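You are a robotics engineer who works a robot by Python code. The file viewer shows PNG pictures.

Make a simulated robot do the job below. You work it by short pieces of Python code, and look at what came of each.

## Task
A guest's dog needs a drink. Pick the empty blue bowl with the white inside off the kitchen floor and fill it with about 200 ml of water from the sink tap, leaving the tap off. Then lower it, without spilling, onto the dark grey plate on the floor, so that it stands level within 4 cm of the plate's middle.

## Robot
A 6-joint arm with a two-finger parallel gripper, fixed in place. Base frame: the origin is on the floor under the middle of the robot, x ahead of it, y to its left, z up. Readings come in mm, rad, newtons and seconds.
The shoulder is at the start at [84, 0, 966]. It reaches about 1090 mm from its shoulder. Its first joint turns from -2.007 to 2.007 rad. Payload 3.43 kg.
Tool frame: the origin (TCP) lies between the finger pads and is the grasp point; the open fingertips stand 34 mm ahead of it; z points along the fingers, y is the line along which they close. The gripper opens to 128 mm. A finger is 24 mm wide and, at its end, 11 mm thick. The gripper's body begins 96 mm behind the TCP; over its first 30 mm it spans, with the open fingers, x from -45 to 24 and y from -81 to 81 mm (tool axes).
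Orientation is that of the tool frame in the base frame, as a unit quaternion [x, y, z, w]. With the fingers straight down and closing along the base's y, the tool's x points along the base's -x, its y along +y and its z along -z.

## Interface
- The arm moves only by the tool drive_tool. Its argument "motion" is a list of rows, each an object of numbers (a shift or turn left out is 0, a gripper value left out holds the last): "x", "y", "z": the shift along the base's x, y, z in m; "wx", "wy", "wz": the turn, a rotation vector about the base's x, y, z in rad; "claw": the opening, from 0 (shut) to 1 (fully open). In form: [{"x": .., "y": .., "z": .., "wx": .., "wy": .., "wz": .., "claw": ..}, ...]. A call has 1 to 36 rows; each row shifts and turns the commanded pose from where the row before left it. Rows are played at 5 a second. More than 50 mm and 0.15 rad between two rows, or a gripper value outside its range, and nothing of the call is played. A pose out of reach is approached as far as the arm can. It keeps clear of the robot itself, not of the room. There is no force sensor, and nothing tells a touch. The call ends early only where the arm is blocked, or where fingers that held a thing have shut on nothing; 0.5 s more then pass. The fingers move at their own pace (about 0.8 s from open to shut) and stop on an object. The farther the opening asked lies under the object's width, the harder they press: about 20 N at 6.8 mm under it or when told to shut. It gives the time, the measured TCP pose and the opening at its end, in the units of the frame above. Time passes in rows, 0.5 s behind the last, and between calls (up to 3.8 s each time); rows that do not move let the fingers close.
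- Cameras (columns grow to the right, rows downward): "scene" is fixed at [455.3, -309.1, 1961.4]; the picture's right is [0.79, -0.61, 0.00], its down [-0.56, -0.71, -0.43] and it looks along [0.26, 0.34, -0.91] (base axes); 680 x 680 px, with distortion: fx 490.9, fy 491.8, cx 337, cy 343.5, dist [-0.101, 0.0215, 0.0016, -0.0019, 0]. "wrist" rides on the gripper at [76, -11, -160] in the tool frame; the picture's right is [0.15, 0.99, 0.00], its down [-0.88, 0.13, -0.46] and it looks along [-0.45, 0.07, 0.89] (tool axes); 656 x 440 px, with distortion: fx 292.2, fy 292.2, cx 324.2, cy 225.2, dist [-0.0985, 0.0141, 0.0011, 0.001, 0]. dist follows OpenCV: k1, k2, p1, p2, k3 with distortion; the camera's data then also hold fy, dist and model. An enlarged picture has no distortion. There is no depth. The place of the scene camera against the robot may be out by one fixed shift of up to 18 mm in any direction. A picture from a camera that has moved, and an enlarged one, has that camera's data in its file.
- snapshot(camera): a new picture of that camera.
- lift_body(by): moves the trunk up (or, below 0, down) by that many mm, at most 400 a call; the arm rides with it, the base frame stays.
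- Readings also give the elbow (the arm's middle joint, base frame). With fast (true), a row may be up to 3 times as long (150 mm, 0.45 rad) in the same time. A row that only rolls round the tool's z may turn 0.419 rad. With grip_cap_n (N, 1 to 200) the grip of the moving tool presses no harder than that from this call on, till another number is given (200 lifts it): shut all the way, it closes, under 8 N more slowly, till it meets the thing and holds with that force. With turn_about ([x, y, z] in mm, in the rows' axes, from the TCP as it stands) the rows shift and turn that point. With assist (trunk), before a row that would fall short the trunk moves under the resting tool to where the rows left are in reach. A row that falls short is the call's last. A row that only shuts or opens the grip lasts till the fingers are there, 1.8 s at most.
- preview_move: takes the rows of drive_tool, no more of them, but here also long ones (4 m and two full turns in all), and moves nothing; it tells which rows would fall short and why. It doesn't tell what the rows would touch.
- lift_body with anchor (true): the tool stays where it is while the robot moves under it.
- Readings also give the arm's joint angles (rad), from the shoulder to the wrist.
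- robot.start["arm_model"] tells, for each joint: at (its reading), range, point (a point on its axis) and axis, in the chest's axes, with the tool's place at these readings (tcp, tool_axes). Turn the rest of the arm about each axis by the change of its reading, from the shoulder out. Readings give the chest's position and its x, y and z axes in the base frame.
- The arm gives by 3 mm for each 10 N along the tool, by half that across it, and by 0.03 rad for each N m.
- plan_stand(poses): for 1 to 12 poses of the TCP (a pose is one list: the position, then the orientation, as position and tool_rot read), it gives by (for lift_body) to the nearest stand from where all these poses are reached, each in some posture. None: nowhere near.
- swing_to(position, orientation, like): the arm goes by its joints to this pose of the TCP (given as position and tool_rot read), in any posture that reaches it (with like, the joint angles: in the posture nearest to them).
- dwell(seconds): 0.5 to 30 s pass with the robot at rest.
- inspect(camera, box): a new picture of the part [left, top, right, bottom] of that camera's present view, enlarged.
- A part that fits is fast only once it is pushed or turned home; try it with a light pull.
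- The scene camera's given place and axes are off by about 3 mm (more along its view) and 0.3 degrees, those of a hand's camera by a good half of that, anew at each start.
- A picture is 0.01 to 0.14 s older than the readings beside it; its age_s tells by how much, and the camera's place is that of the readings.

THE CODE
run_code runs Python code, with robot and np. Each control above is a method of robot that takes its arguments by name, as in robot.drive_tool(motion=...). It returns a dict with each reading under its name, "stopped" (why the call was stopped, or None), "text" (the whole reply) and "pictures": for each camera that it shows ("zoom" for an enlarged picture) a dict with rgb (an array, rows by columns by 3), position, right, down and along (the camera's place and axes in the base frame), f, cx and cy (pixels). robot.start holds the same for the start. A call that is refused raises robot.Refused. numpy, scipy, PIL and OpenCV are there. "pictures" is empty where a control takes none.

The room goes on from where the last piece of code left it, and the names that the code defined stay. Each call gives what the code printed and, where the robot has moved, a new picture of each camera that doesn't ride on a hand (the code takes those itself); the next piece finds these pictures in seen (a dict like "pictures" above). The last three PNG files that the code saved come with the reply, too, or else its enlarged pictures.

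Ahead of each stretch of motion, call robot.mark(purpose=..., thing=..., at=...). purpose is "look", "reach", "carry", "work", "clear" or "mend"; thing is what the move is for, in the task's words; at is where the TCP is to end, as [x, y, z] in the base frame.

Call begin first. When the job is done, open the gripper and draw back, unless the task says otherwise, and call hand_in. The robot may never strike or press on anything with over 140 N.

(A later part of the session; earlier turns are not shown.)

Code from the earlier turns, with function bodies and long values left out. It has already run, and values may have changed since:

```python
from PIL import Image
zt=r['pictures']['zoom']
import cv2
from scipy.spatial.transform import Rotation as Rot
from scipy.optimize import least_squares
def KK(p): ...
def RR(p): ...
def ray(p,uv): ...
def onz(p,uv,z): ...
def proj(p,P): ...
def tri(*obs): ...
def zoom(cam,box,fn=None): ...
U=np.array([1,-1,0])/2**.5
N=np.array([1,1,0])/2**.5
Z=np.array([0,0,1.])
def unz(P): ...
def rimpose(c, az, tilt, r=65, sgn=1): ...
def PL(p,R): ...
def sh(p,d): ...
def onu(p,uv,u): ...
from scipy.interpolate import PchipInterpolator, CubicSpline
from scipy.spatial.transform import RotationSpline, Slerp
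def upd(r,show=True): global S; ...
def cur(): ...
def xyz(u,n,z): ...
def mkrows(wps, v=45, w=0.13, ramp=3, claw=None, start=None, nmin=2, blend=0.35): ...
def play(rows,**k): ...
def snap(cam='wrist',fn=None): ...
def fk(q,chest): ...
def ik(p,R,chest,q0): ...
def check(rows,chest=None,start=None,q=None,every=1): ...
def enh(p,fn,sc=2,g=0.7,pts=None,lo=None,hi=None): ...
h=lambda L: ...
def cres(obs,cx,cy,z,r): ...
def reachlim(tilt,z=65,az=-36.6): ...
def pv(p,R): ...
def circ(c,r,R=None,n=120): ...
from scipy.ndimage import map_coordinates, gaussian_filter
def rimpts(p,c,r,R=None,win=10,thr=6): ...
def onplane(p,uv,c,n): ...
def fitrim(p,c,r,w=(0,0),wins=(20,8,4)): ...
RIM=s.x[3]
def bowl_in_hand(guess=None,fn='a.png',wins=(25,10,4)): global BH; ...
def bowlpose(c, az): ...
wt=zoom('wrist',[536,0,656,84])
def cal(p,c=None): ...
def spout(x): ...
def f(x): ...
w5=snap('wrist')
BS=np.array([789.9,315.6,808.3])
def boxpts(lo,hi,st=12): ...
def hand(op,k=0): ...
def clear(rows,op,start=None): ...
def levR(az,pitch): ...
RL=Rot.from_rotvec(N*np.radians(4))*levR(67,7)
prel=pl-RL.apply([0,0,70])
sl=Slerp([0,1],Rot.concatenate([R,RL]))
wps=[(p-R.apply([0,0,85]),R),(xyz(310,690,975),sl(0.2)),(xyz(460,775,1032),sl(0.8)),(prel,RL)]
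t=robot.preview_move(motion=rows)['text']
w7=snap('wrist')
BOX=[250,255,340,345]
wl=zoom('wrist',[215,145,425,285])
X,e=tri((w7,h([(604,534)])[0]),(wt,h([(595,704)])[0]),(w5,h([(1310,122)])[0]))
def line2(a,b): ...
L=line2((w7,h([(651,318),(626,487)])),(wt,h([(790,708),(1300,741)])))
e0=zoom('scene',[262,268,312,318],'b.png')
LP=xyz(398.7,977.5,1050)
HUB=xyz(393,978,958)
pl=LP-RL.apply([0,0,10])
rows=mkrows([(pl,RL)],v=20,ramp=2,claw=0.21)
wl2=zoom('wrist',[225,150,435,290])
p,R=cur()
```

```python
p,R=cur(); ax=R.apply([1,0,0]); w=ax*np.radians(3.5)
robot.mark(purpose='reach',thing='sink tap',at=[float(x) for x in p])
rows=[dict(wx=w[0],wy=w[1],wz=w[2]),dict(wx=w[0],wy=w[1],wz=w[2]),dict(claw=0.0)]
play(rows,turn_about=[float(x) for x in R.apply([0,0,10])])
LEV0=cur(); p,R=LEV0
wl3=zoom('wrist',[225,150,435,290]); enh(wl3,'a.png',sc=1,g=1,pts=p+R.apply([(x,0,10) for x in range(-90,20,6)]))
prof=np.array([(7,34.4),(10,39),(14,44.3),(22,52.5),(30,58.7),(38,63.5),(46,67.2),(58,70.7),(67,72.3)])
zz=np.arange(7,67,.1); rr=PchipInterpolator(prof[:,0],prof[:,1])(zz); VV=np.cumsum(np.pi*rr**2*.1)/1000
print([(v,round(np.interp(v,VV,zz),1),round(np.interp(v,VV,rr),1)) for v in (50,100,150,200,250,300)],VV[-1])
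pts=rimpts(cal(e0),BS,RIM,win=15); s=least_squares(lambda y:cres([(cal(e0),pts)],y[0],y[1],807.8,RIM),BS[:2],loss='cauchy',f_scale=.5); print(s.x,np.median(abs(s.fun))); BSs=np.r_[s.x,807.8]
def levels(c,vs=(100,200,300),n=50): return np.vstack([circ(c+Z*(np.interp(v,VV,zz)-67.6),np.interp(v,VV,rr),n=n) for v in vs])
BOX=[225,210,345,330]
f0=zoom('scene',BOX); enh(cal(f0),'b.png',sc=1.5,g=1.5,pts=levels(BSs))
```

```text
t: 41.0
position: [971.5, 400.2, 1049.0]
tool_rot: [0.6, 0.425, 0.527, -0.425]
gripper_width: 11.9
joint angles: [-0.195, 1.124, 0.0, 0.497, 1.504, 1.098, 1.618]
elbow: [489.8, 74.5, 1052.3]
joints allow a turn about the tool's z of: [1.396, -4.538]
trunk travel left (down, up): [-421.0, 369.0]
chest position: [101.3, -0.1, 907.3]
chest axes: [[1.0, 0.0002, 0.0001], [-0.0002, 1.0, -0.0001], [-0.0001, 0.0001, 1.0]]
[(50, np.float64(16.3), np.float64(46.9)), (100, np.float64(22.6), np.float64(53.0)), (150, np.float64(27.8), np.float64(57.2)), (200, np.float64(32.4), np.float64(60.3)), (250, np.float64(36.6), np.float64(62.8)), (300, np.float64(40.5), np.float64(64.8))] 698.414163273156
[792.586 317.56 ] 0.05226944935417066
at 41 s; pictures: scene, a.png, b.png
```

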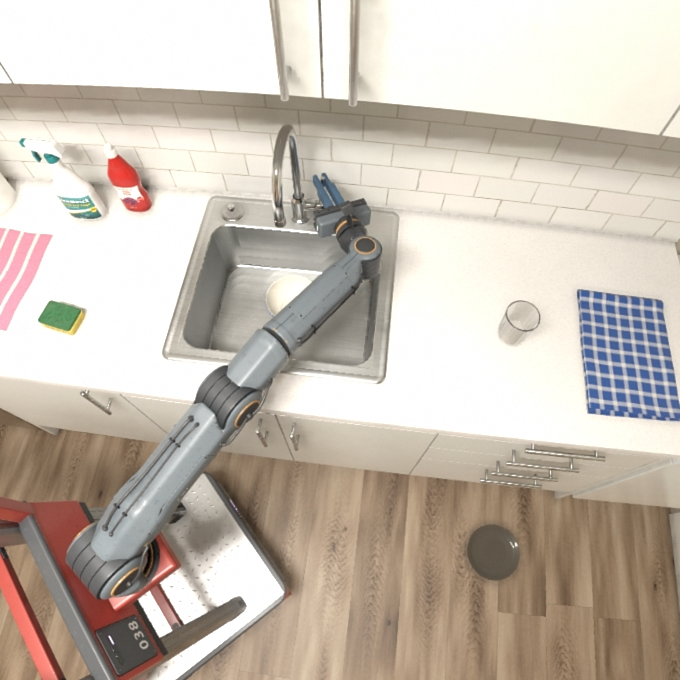

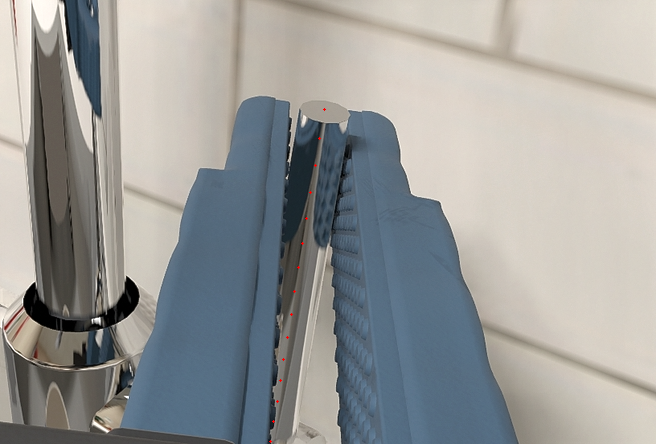

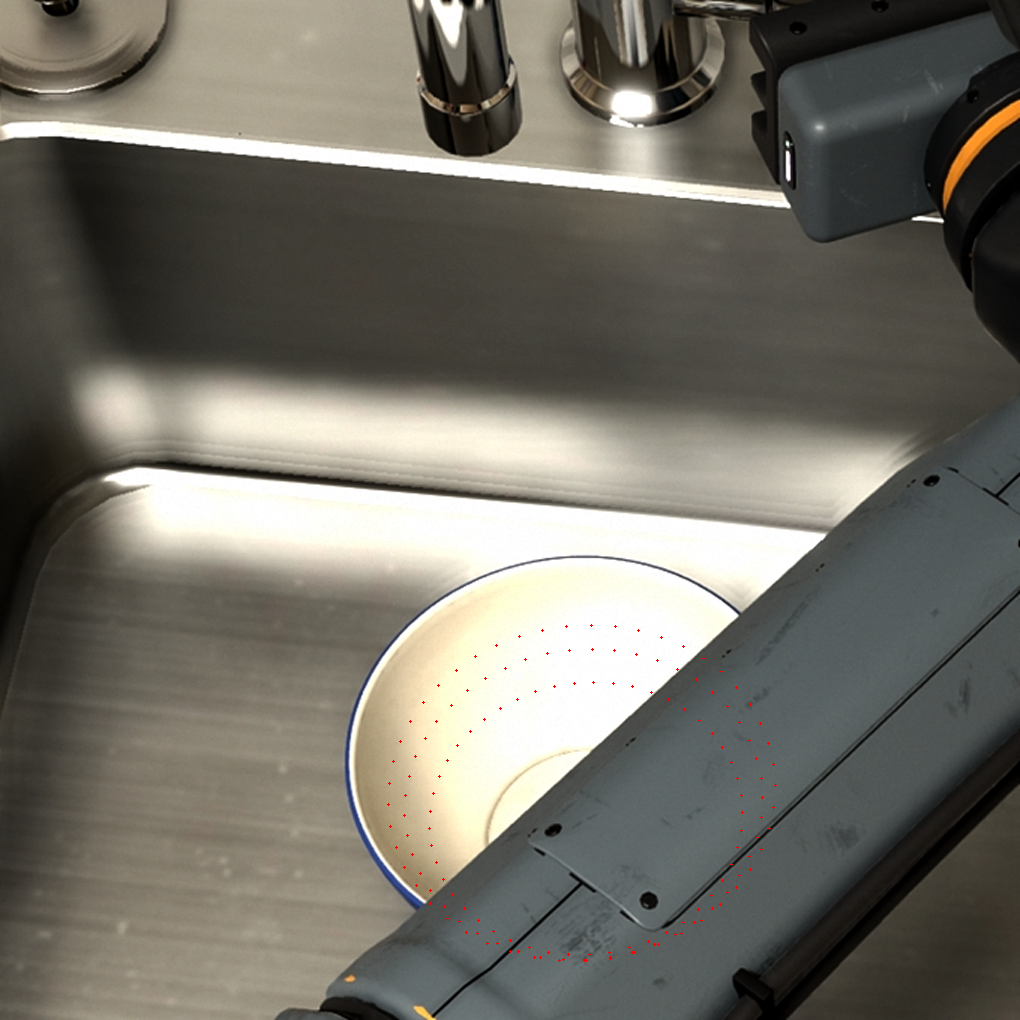

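```python
TH=0.0
def lever(dth,n=2,show=True):
    global TH
    p,R=cur(); w=U*np.radians(dth)/n
    r=upd(robot.drive_tool(motion=[dict(wx=w[0],wy=w[1],wz=w[2])]*n,turn_about=[float(x) for x in HUB-p]),False); TH+=dth
    p,R=cur(); Q=Rot.from_rotvec(U*np.radians(TH)); err=unz(p-(HUB+Q.apply(LEV0[0]-HUB)))
    a=unz(p+R.apply([0,0,10])-HUB); a0=unz(LEV0[0]+LEV0[1].apply([0,0,10])-HUB)
    ang=np.degrees(np.arctan2(-a[1],a[2])-np.arctan2(-a0[1],a0[2]))
    print('t',r['t'],'cmd',TH,'meas %.1f'%ang,'err',err,'roterr',unz((R*(Q*LEV0[1]).inv()).as_rotvec()),'w',r['gripper_width'],r['stopped'],'elb',unz(r['elbow']).round())
    return ang
robot.mark(purpose='work',thing='sink tap',at=[float(x) for x in HUB+Rot.from_rotvec(U*np.radians(8)).apply(LEV0[0]-HUB)])
a=lever(4)
if a>2.2: lever(4)
r=robot.inspect(camera='scene',box=BOX); f1=r['pictures']['zoom']; print(r['text']); enh(cal(f1),'b.png',sc=1.5,g=1.5)
wl4=zoom('wrist',[225,150,435,290]); p,R=cur(); enh(wl4,'a.png',sc=1,g=1,pts=p+R.apply([(x,0,10) for x in range(-90,20,6)]))
```

```text
t 41.7 cmd 4.0 meas 2.3 err [-1.131  2.651  0.284] roterr [-0.008  0.004 -0.008] w 11.9 None elb [ 290.  396. 1069.]
t 42.5 cmd 8.0 meas 6.4 err [-1.131  2.545  0.508] roterr [-0.008  0.004 -0.   ] w 11.9 None elb [ 288.  393. 1072.]
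5.59 times; it has an f, cx and cy of its own
at 43 s; pictures: scene, b.png, a.png
```

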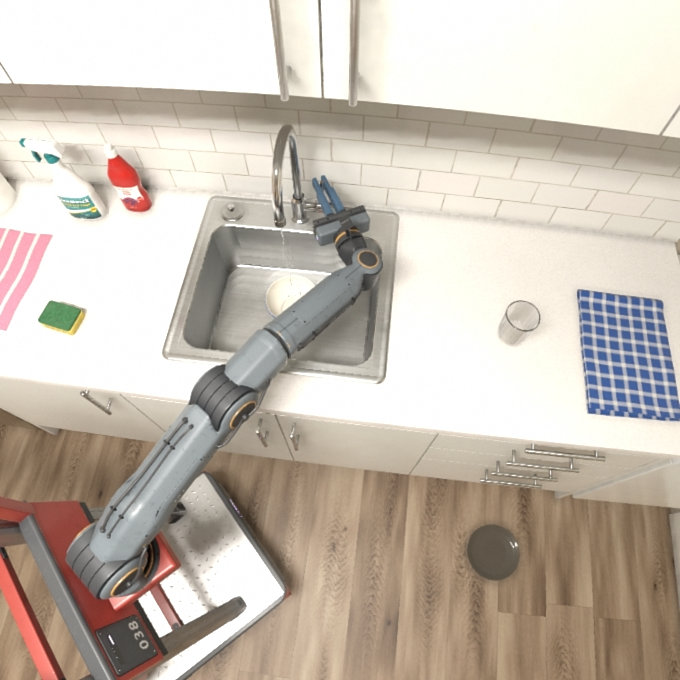

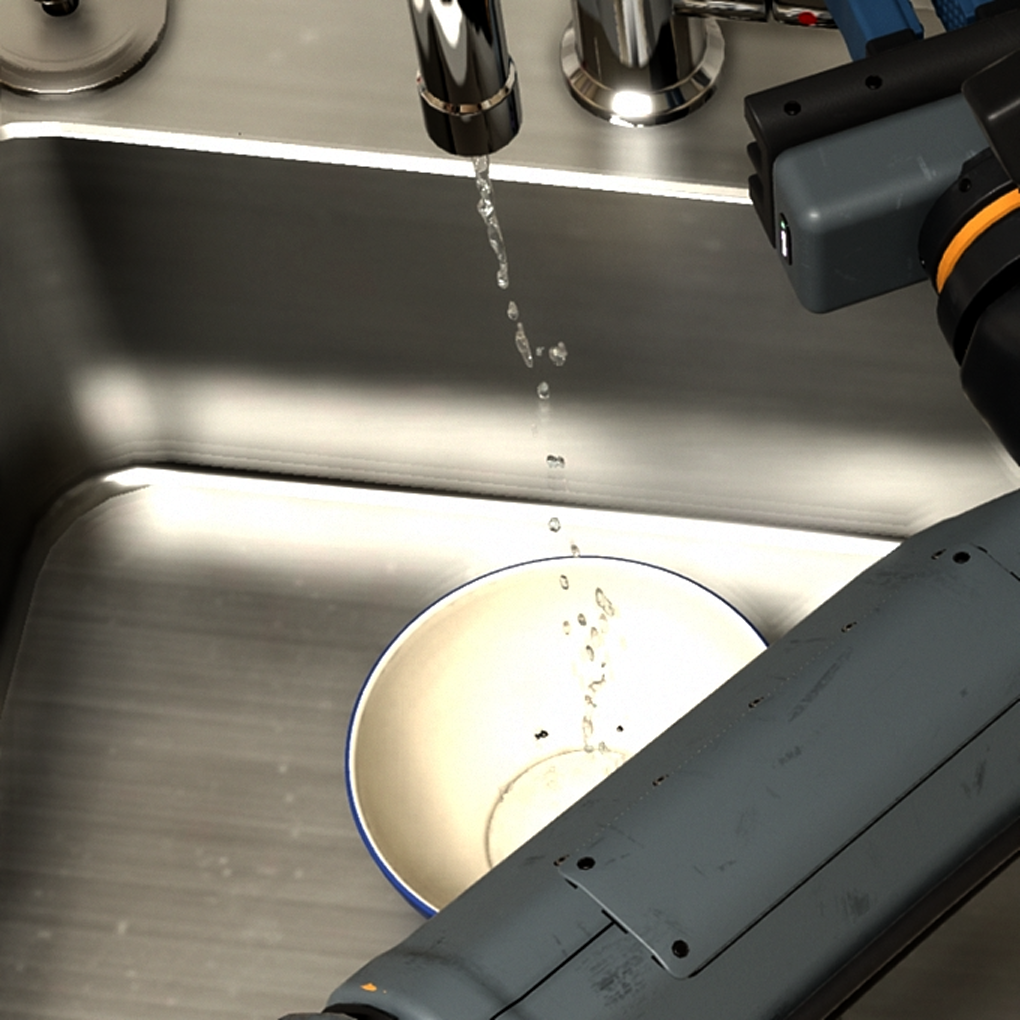

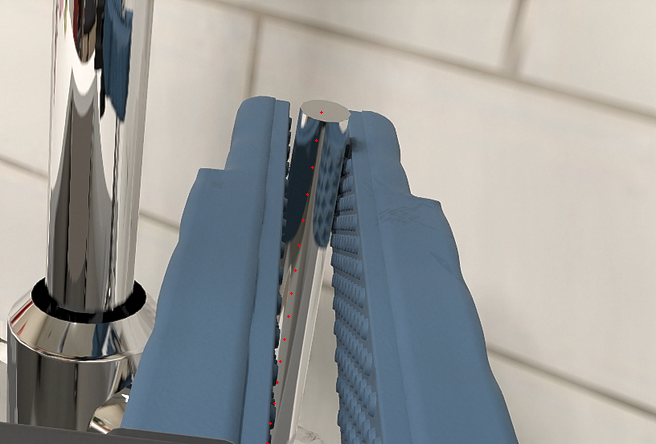

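```python
BX=[240,245,350,355]
def look(fn,vs=(50,100,200)):
    z=cal(zoom('scene',BX)); c=proj(z,BSs)[0]; x0,y0=int(c[0]-200),int(c[1]-175)
    q=dict(z); q['rgb']=z['rgb'][y0:y0+360,x0:x0+380]; q['cx']-=x0; q['cy']-=y0
    enh(q,fn,sc=3,g=2.0,lo=100,hi=255,pts=levels(BSs,vs,30)); return q
r=robot.dwell(seconds=0.5); print(r['t']); q1=look('a.png')
r=robot.dwell(seconds=2.0); print(r['t']); q2=look('b.png')
```

```text
47.9
50.8
at 51 s; pictures: scene, a.png, b.png
```

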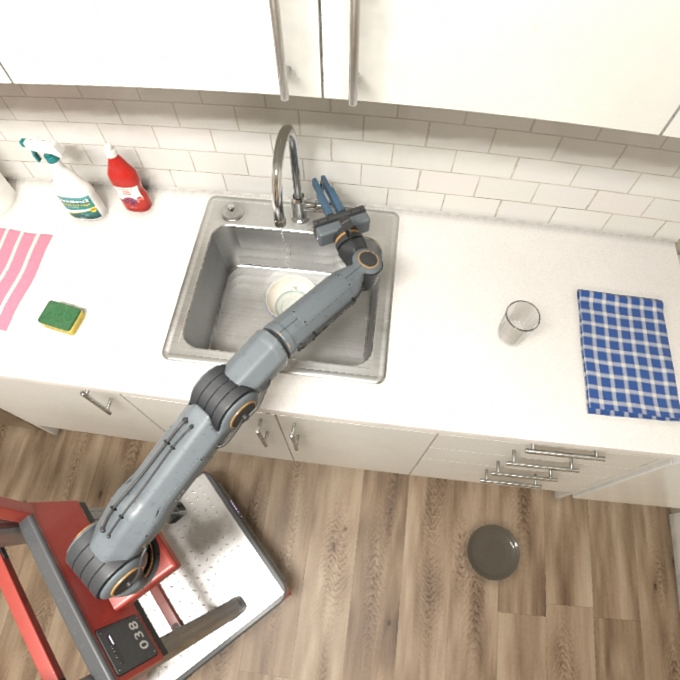

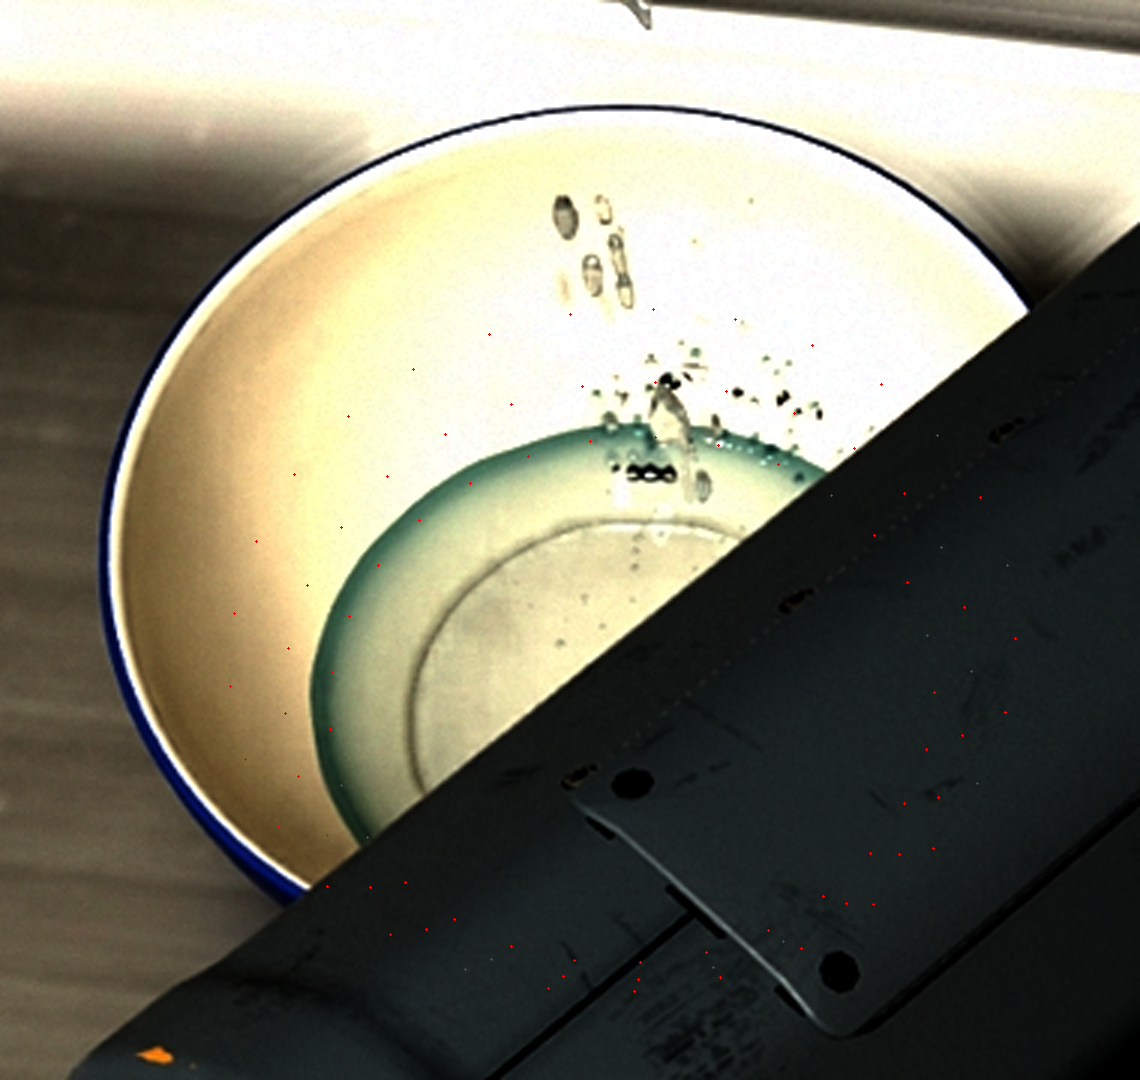

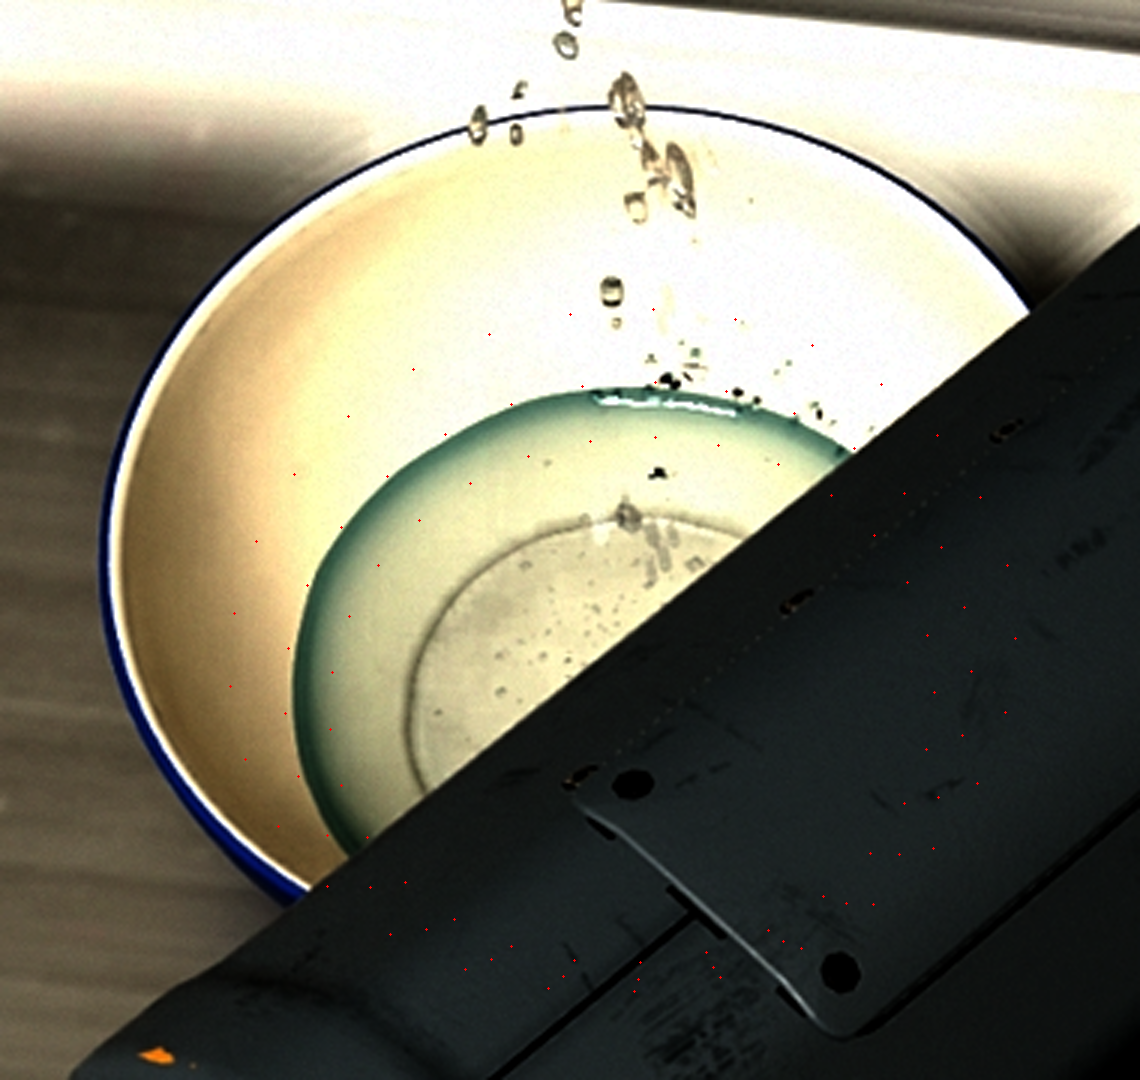

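```python
r=robot.dwell(seconds=0.5); t1=r['t']; zq3=zoom('scene',BX)
robot.mark(purpose='work',thing='sink tap',at=[float(x) for x in LEV0[0]])
r=robot.dwell(seconds=0.5); t2=r['t']
if 60.05-t2>=0.5: r=robot.dwell(seconds=float(60.05-t2))
t3=r['t']
lever(-10.3,n=2)
print(t1,t2,t3)
r=robot.dwell(seconds=1.5)
q4=look('a.png',(150,200,250))
f2=zoom('scene',BOX); enh(cal(f2),'b.png',sc=1.5,g=1.5)
wl4=zoom('wrist',[225,150,435,290]); Image.fromarray(np.hstack([wl3['rgb'],wl4['rgb']])).save('c.png')
```

```text
t 61.1 cmd -2.3000000000000007 meas 0.2 err [-0.354 -3.871 -0.35 ] roterr [-0.002 -0.006  0.007] w 11.7 None elb [ 293.  402. 1038.]
55.4 56.1 60.2
at 63 s; pictures: scene, a.png, b.png, c.png
```

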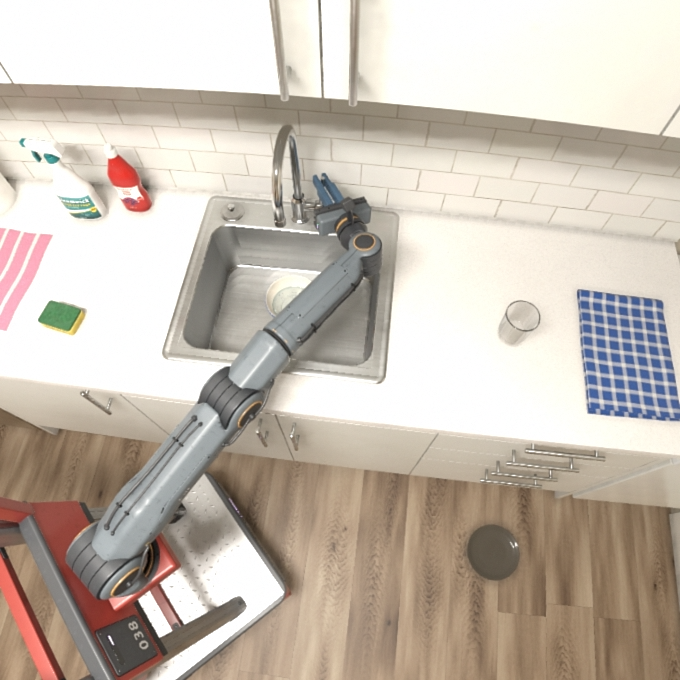

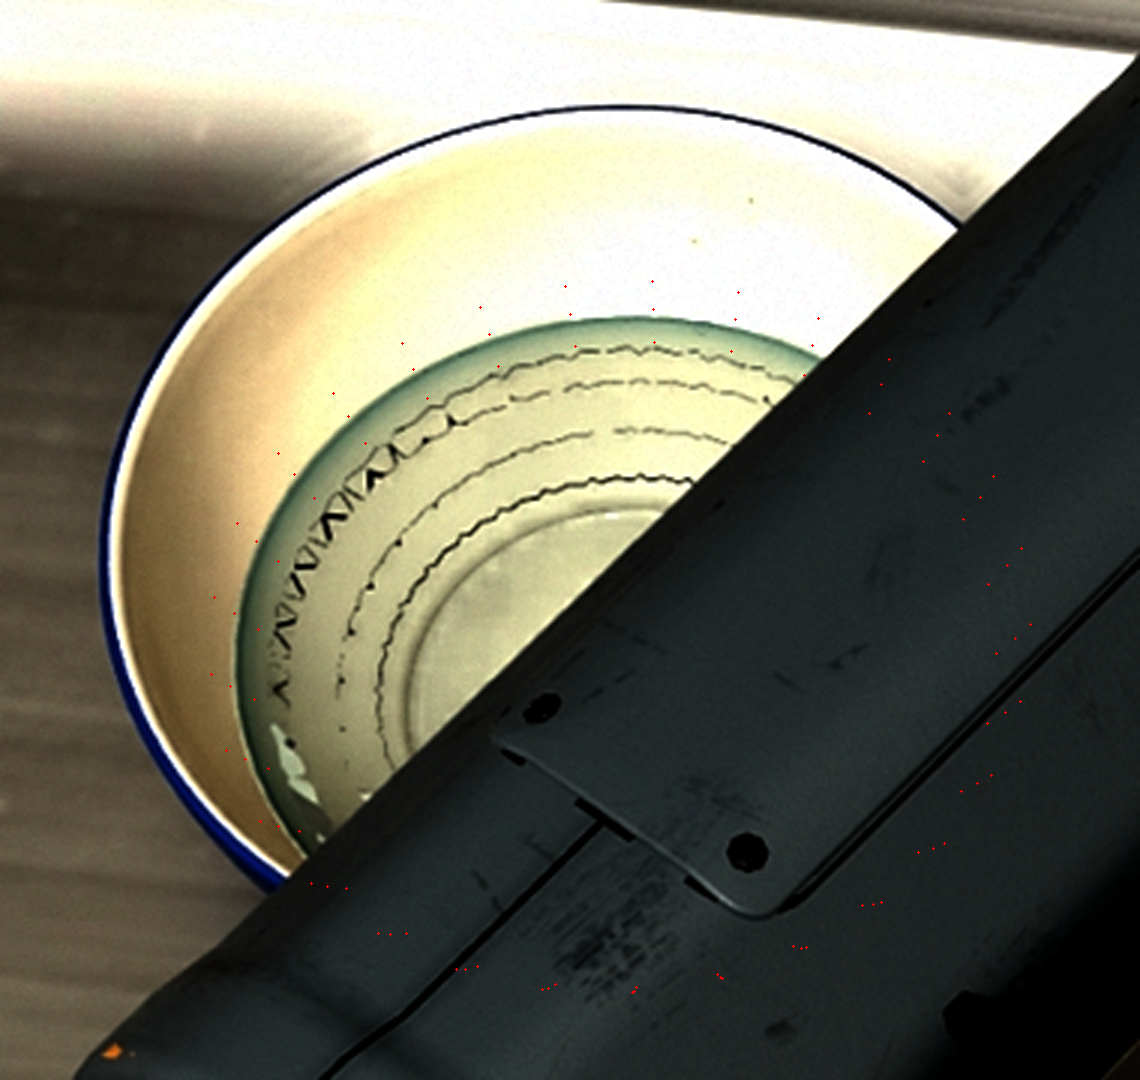

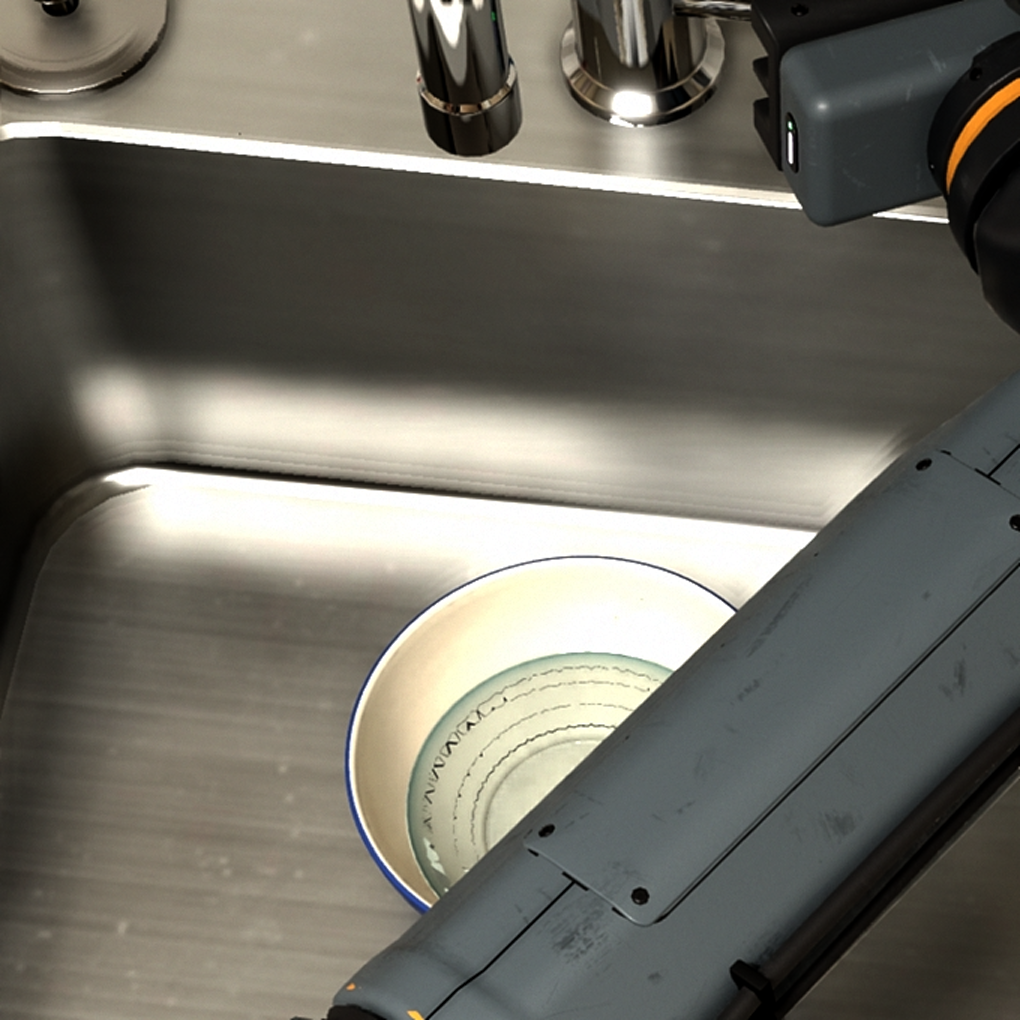

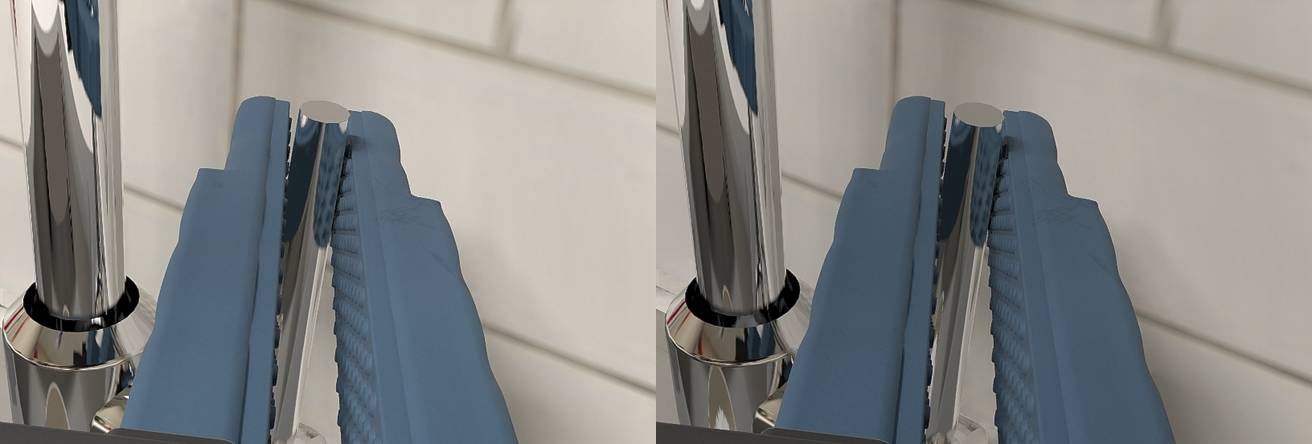

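```python
zt2=zoom('scene',[230,110,370,250])
a=zt['rgb'][300:400,400:500]; b=zt2['rgb'][300:400,400:500]
Image.fromarray(cv2.resize(np.hstack([a,b]),None,fx=6,fy=6,interpolation=cv2.INTER_CUBIC)).save('a.png')
def wateredge(z,c,v0):
    im=gaussian_filter(z['rgb'][...,0].astype(float),.6); out=[]
    for a in np.radians(np.arange(40,150,3)):
        hs=np.arange(np.interp(v0,VV,zz)-6,np.interp(v0,VV,zz)+7,.1); r=np.interp(hs,zz,rr)
        uv=proj(z,c+np.c_[r*np.cos(a),r*np.sin(a),hs-67.6]); v=map_coordinates(im,[uv[:,1],uv[:,0]],order=1); d=np.gradient(gaussian_filter(v,2))
        d[:35]=0; k=d.argmax(); out.append((uv[k],hs[k]))
    return np.array([o[0] for o in out]),np.array([o[1] for o in out])
q5=cal(zoom('scene',BX))
for nm,z,v0 in (('48.0',q1,64),('50.9',q2,94),('55.5',cal(zq3),140),('end',q4,190),('now',q5,190)):
    uv,hs=wateredge(z,BSs,v0); s=least_squares(lambda y:cres([(z,uv)],BSs[0],BSs[1],BSs[2]-67.6+y[0],y[1]),[hs.mean(),55],loss='cauchy',f_scale=.4)
    print(nm,np.median(hs).round(2),hs.std().round(2),np.interp(np.median(hs),zz,VV).round(),'free fit h,r',s.x)
```

```text
48.0 18.1 1.18 63.0 free fit h,r [14.765 50.397]
50.9 22.11 0.33 96.0 free fit h,r [23.589 51.807]
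55.5 28.23 0.51 154.0 free fit h,r [29.185 57.173]
end 31.74 0.2 192.0 free fit h,r [31.95  59.623]
now 31.74 0.21 192.0 free fit h,r [31.968 59.618]
at 63 s; pictures: a.png
```

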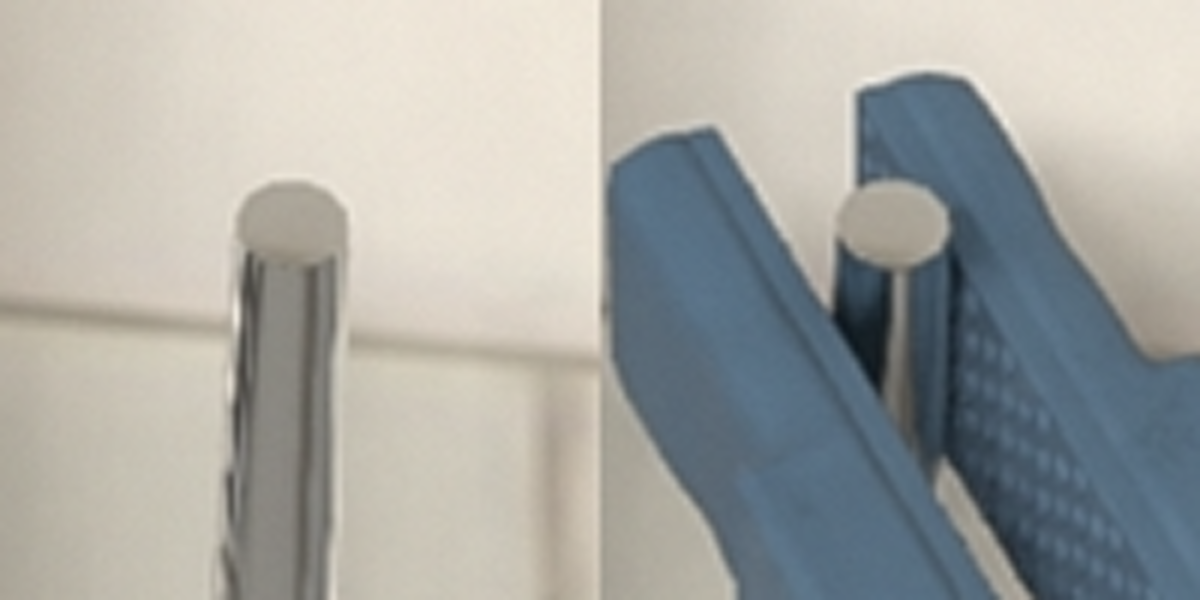

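```python
p,R=cur()
robot.mark(purpose='clear',thing='sink tap',at=[float(x) for x in p])
play([dict(claw=0.22)])
p,R=cur()
BS=np.array([790.0,314.7,807.7])
pg,Rg=rimpose([BS[0],BS[1],BS[2]-17.6],-3,27,r=71.8,sgn=1); preg=pg-Rg.apply([0,0,75])
sl=Slerp([0,1],Rot.concatenate([R,Rg]))
wps=[(p-R.apply([0,0,75]),R),(xyz(465,775,1032),sl(0.2)),(xyz(310,690,975),sl(0.8)),(preg,Rg)]
rows=mkrows(wps,v=35,w=0.12,ramp=2.5,blend=0.35); rows[5]['claw']=0.29
check(rows,every=3); print(clear(rows,30)); t=robot.preview_move(motion=rows)['text']; assert t.startswith('every'),t
assert min(min(c) for c in clear(rows,30)[3:])>20
robot.mark(purpose='reach',thing='blue bowl',at=[float(x) for x in preg])
play(rows); print(preg,Rg.as_quat())
z13=zoom('wrist',[290,85,490,265]); x=fitrim(z13,BS,RIM,wins=(20,8,4)); print(x)
enh(z13,'a.png',g=1,pts=np.r_[circ(x[0][:3],RIM),levels(x[0][:3],(150,200,250))])
zt3=zoom('scene',[230,110,370,250]); Image.fromarray(np.hstack([zt['rgb'],zt3['rgb']])).save('b.png')
```

```text
t: 63.7
position: [974.8, 403.5, 1049.4]
tool_rot: [0.615, 0.423, 0.511, -0.426]
gripper_width: 27.7
joint angles: [-0.199, 1.182, 0.0, 0.365, 1.431, 1.105, 1.749]
elbow: [497.5, 77.6, 1027.3]
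joints allow a turn about the tool's z of: [1.222, -4.887]
trunk travel left (down, up): [-421.0, 369.0]
chest position: [101.2, 1.1, 905.3]
chest axes: [[1.0, -0.0002, -0.0001], [0.0002, 1.0, -0.0001], [0.0001, 0.0001, 1.0]]
0 [ 407.  969. 1050.] [-0.19  1.14  0.44  1.45  1.11  1.71] err0.0 m0.41 elb [ 294.  403. 1043.] wr [ 530.  751. 1079.]
3 [ 444.  888. 1054.] [-0.1   0.91  0.85  1.48  1.18  1.5 ] err0.0 m0.82 elb [ 297.  347. 1132.] wr [ 565.  672. 1093.]
6 [ 458.  792. 1034.] [-0.02  0.68  1.19  1.3   1.16  1.37] err0.0 m0.85 elb [ 276.  285. 1207.] wr [ 563.  583. 1123.]
9 [ 412.  746. 1012.] [-0.09  0.47  1.43  0.99  0.97  1.4 ] err0.0 m0.78 elb [ 216.  245. 1262.] wr [ 480.  560. 1166.]
12 [351. 713. 990.] [-0.25  0.3   1.61  0.53  0.76  1.66] err0.0 m0.61 elb [ 155.  213. 1294.] wr [ 365.  564. 1192.]
15 [297. 696. 944.] [-0.45  0.26  1.73 -0.03  0.67  2.13] err0.0 m0.57 elb [ 120.  211. 1301.] wr [ 253.  588. 1167.]
18 [260. 709. 863.] [-0.59  0.38  1.76 -0.44  0.65  2.53] err0.0 m0.47 elb [ 107.  262. 1280.] wr [ 179.  631. 1087.]
19 [257. 710. 857.] [-0.61  0.39  1.76 -0.47  0.66  2.56] err0.0 m0.45 elb [ 106.  267. 1278.] wr [ 173.  634. 1081.]
[(14, 88), (28, 100), (58, 94), (73, 95), (87, 95), (93, 93), (94, 94), (96, 101), (96, 115), (99, 119), (91, 118), (78, 115), (78, 111), (78, 107), (68, 96), (70, 77), (81, 53), (99, 37), (113, 36), (117, 36)]
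t: 68.3
position: [685.4, 319.8, 857.0]
tool_rot: [0.704, 0.671, 0.161, 0.169]
gripper_width: 36.9
joint angles: [-0.606, 0.393, 0.0, 1.763, -0.473, 0.658, 2.555]
elbow: [262.1, 114.2, 1277.4]
joints allow a turn about the tool's z of: [0.349, -5.585]
trunk travel left (down, up): [-421.0, 369.0]
chest position: [101.0, 1.2, 905.4]
chest axes: [[1.0, 0.0, -0.0001], [0.0, 1.0, -0.0001], [0.0001, 0.0001, 1.0]]
[684.296 320.24  856.925] [0.705 0.669 0.161 0.169]
(array([790.03 , 314.88 , 806.355,   0.011,   0.001]), 155, np.float64(0.08171649767393774))
at 68 s; pictures: scene, a.png, b.png
```

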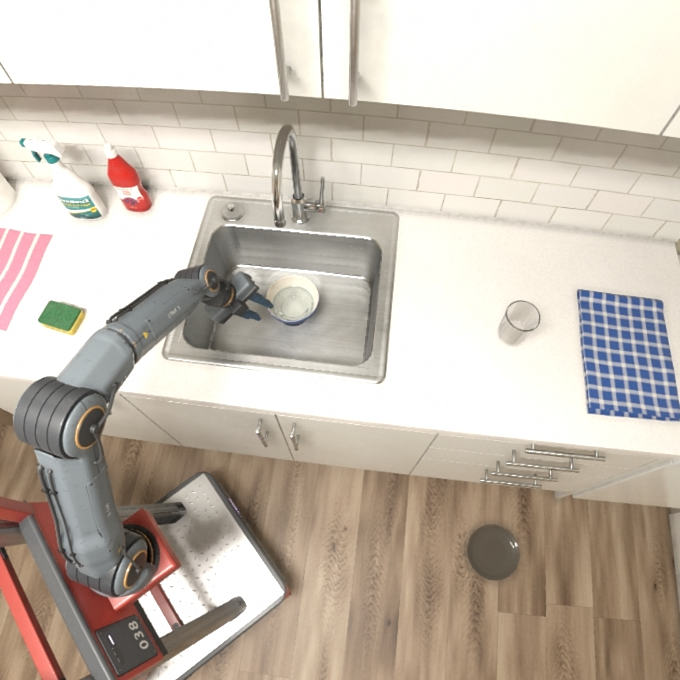

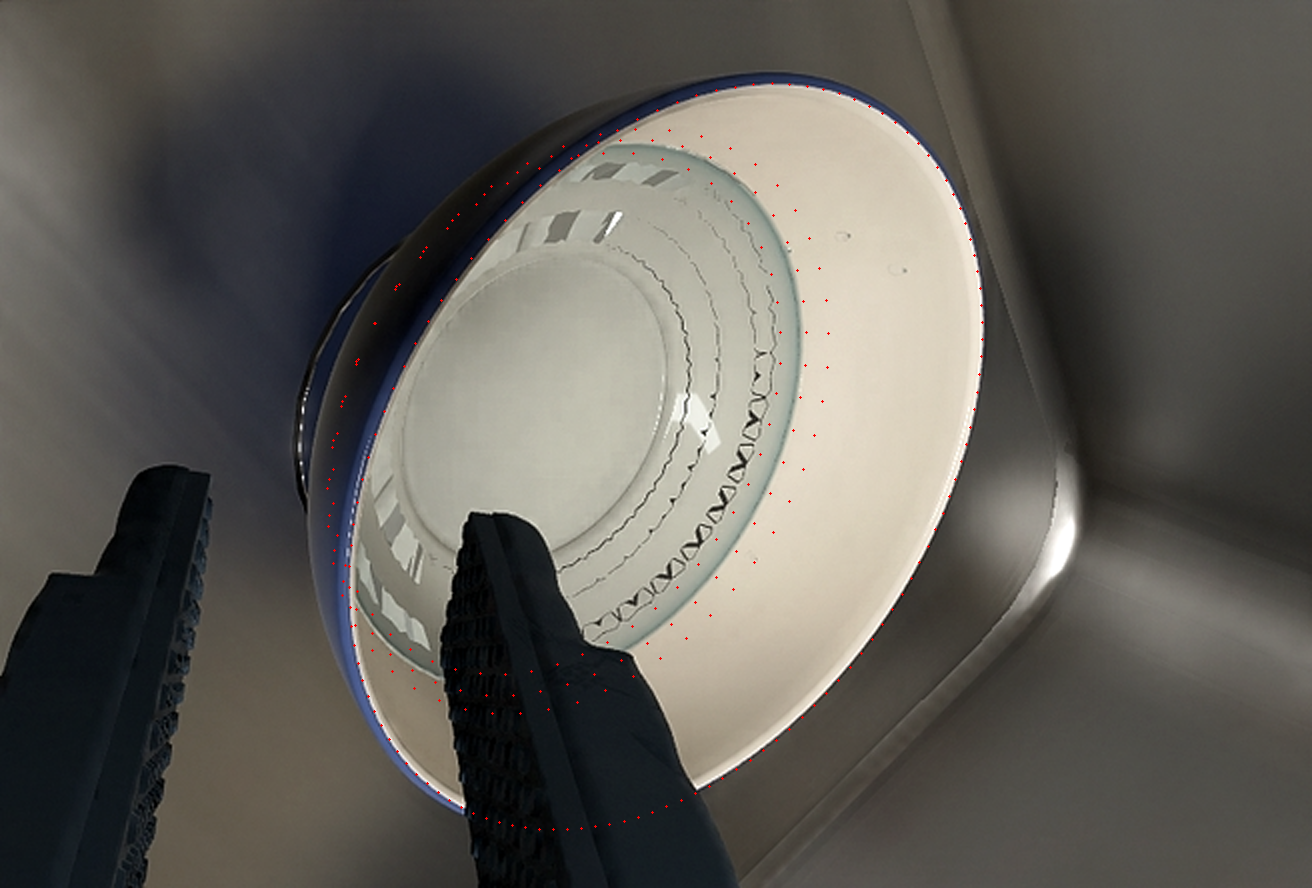

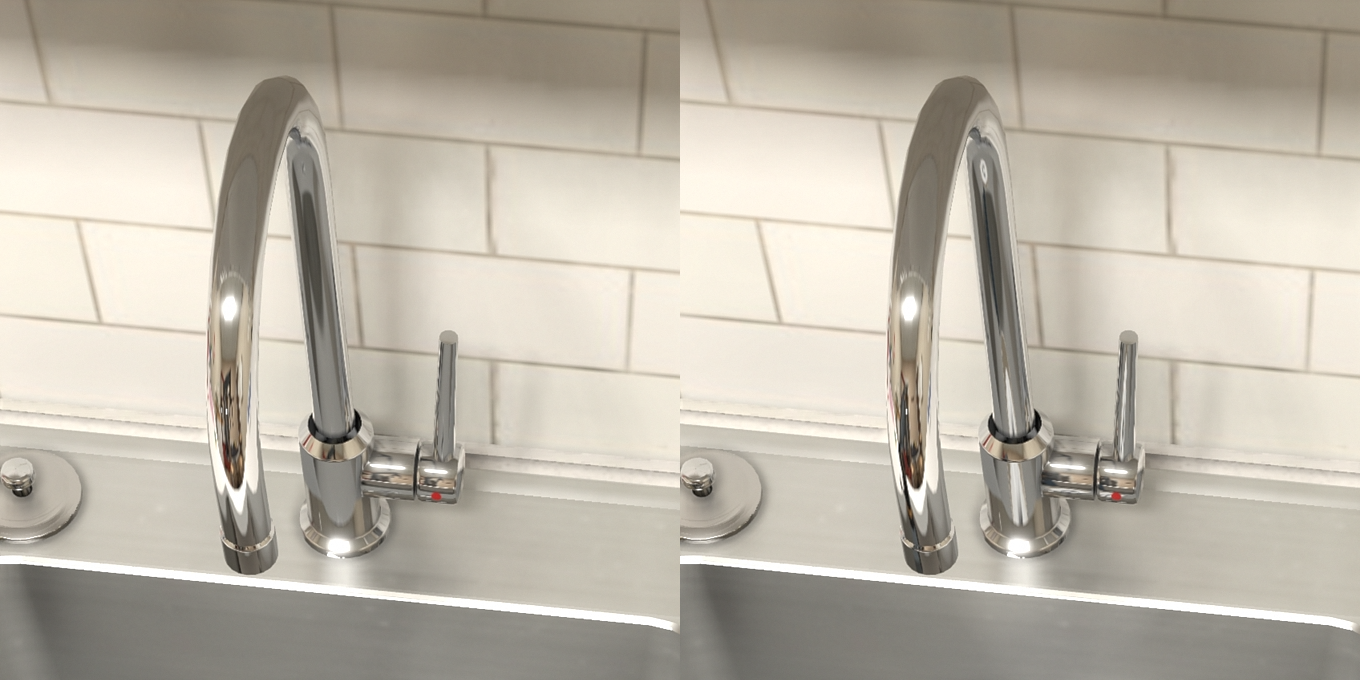

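```python
pg,Rg=rimpose([790.0,314.8,789.5],-3,27.3,r=71.6,sgn=1)
robot.mark(purpose='reach',thing='blue bowl',at=[float(x) for x in pg])
play(mkrows([(pg,Rg)],v=20,ramp=2)+[{},dict(claw=0.0),{}]); print(pg,Rg.as_quat())
BH=(np.array([-0.5,71.8,16.2]),np.array([-0.012,0.443,-0.896]))
z14=bowl_in_hand(fn='a.png',wins=(14,6,4))
p,R=cur()
robot.mark(purpose='carry',thing='blue bowl',at=[float(x) for x in p+[0,0,15]])
play([dict(z=.002),dict(z=.004),dict(z=.005),dict(z=.004)])
z15=bowl_in_hand(fn='b.png',wins=(20,8,4))
```

```text
t: 70.7
position: [718.3, 318.8, 789.9]
tool_rot: [0.706, 0.667, 0.164, 0.173]
gripper_width: 14.3
joint angles: [-0.578, 0.529, 0.0, 1.733, -0.555, 0.552, 2.635]
elbow: [309.0, 134.4, 1249.3]
joints allow a turn about the tool's z of: [0.349, -5.585]
trunk travel left (down, up): [-421.0, 369.0]
chest position: [101.0, 1.2, 905.4]
chest axes: [[1.0, 0.0, 0.0], [0.0, 1.0, -0.0001], [0.0, 0.0001, 1.0]]
[718.498 318.547 789.5  ] [0.705 0.669 0.162 0.171]
rim centre [787.501 314.738 807.433] unz [334.294 779.401 807.433] normal [-0.022 -0.01   1.   ] tilt 1.4 fit 134 0.08 in hand (array([-0.127, 69.561, 16.554]), array([-0.01 ,  0.444, -0.896]))
t: 71.9
position: [717.0, 319.8, 804.3]
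tool_rot: [0.707, 0.668, 0.159, 0.17]
gripper_width: 14.3
joint angles: [-0.576, 0.511, 0.0, 1.716, -0.511, 0.586, 2.588]
elbow: [302.5, 132.5, 1252.0]
joints allow a turn about the tool's z of: [0.349, -5.585]
trunk travel left (down, up): [-421.0, 369.0]
chest position: [101.1, 1.2, 905.3]
chest axes: [[1.0, 0.0001, -0.0002], [-0.0001, 1.0, -0.0001], [0.0002, 0.0001, 1.0]]
rim centre [787.529 314.441 822.16 ] unz [334.524 779.21  822.16 ] normal [-0.009 -0.012  1.   ] tilt 0.9 fit 135 0.09 in hand (array([-1.355, 71.143, 16.091]), array([-0.015,  0.446, -0.895]))
at 72 s; pictures: scene, a.png, b.png
```

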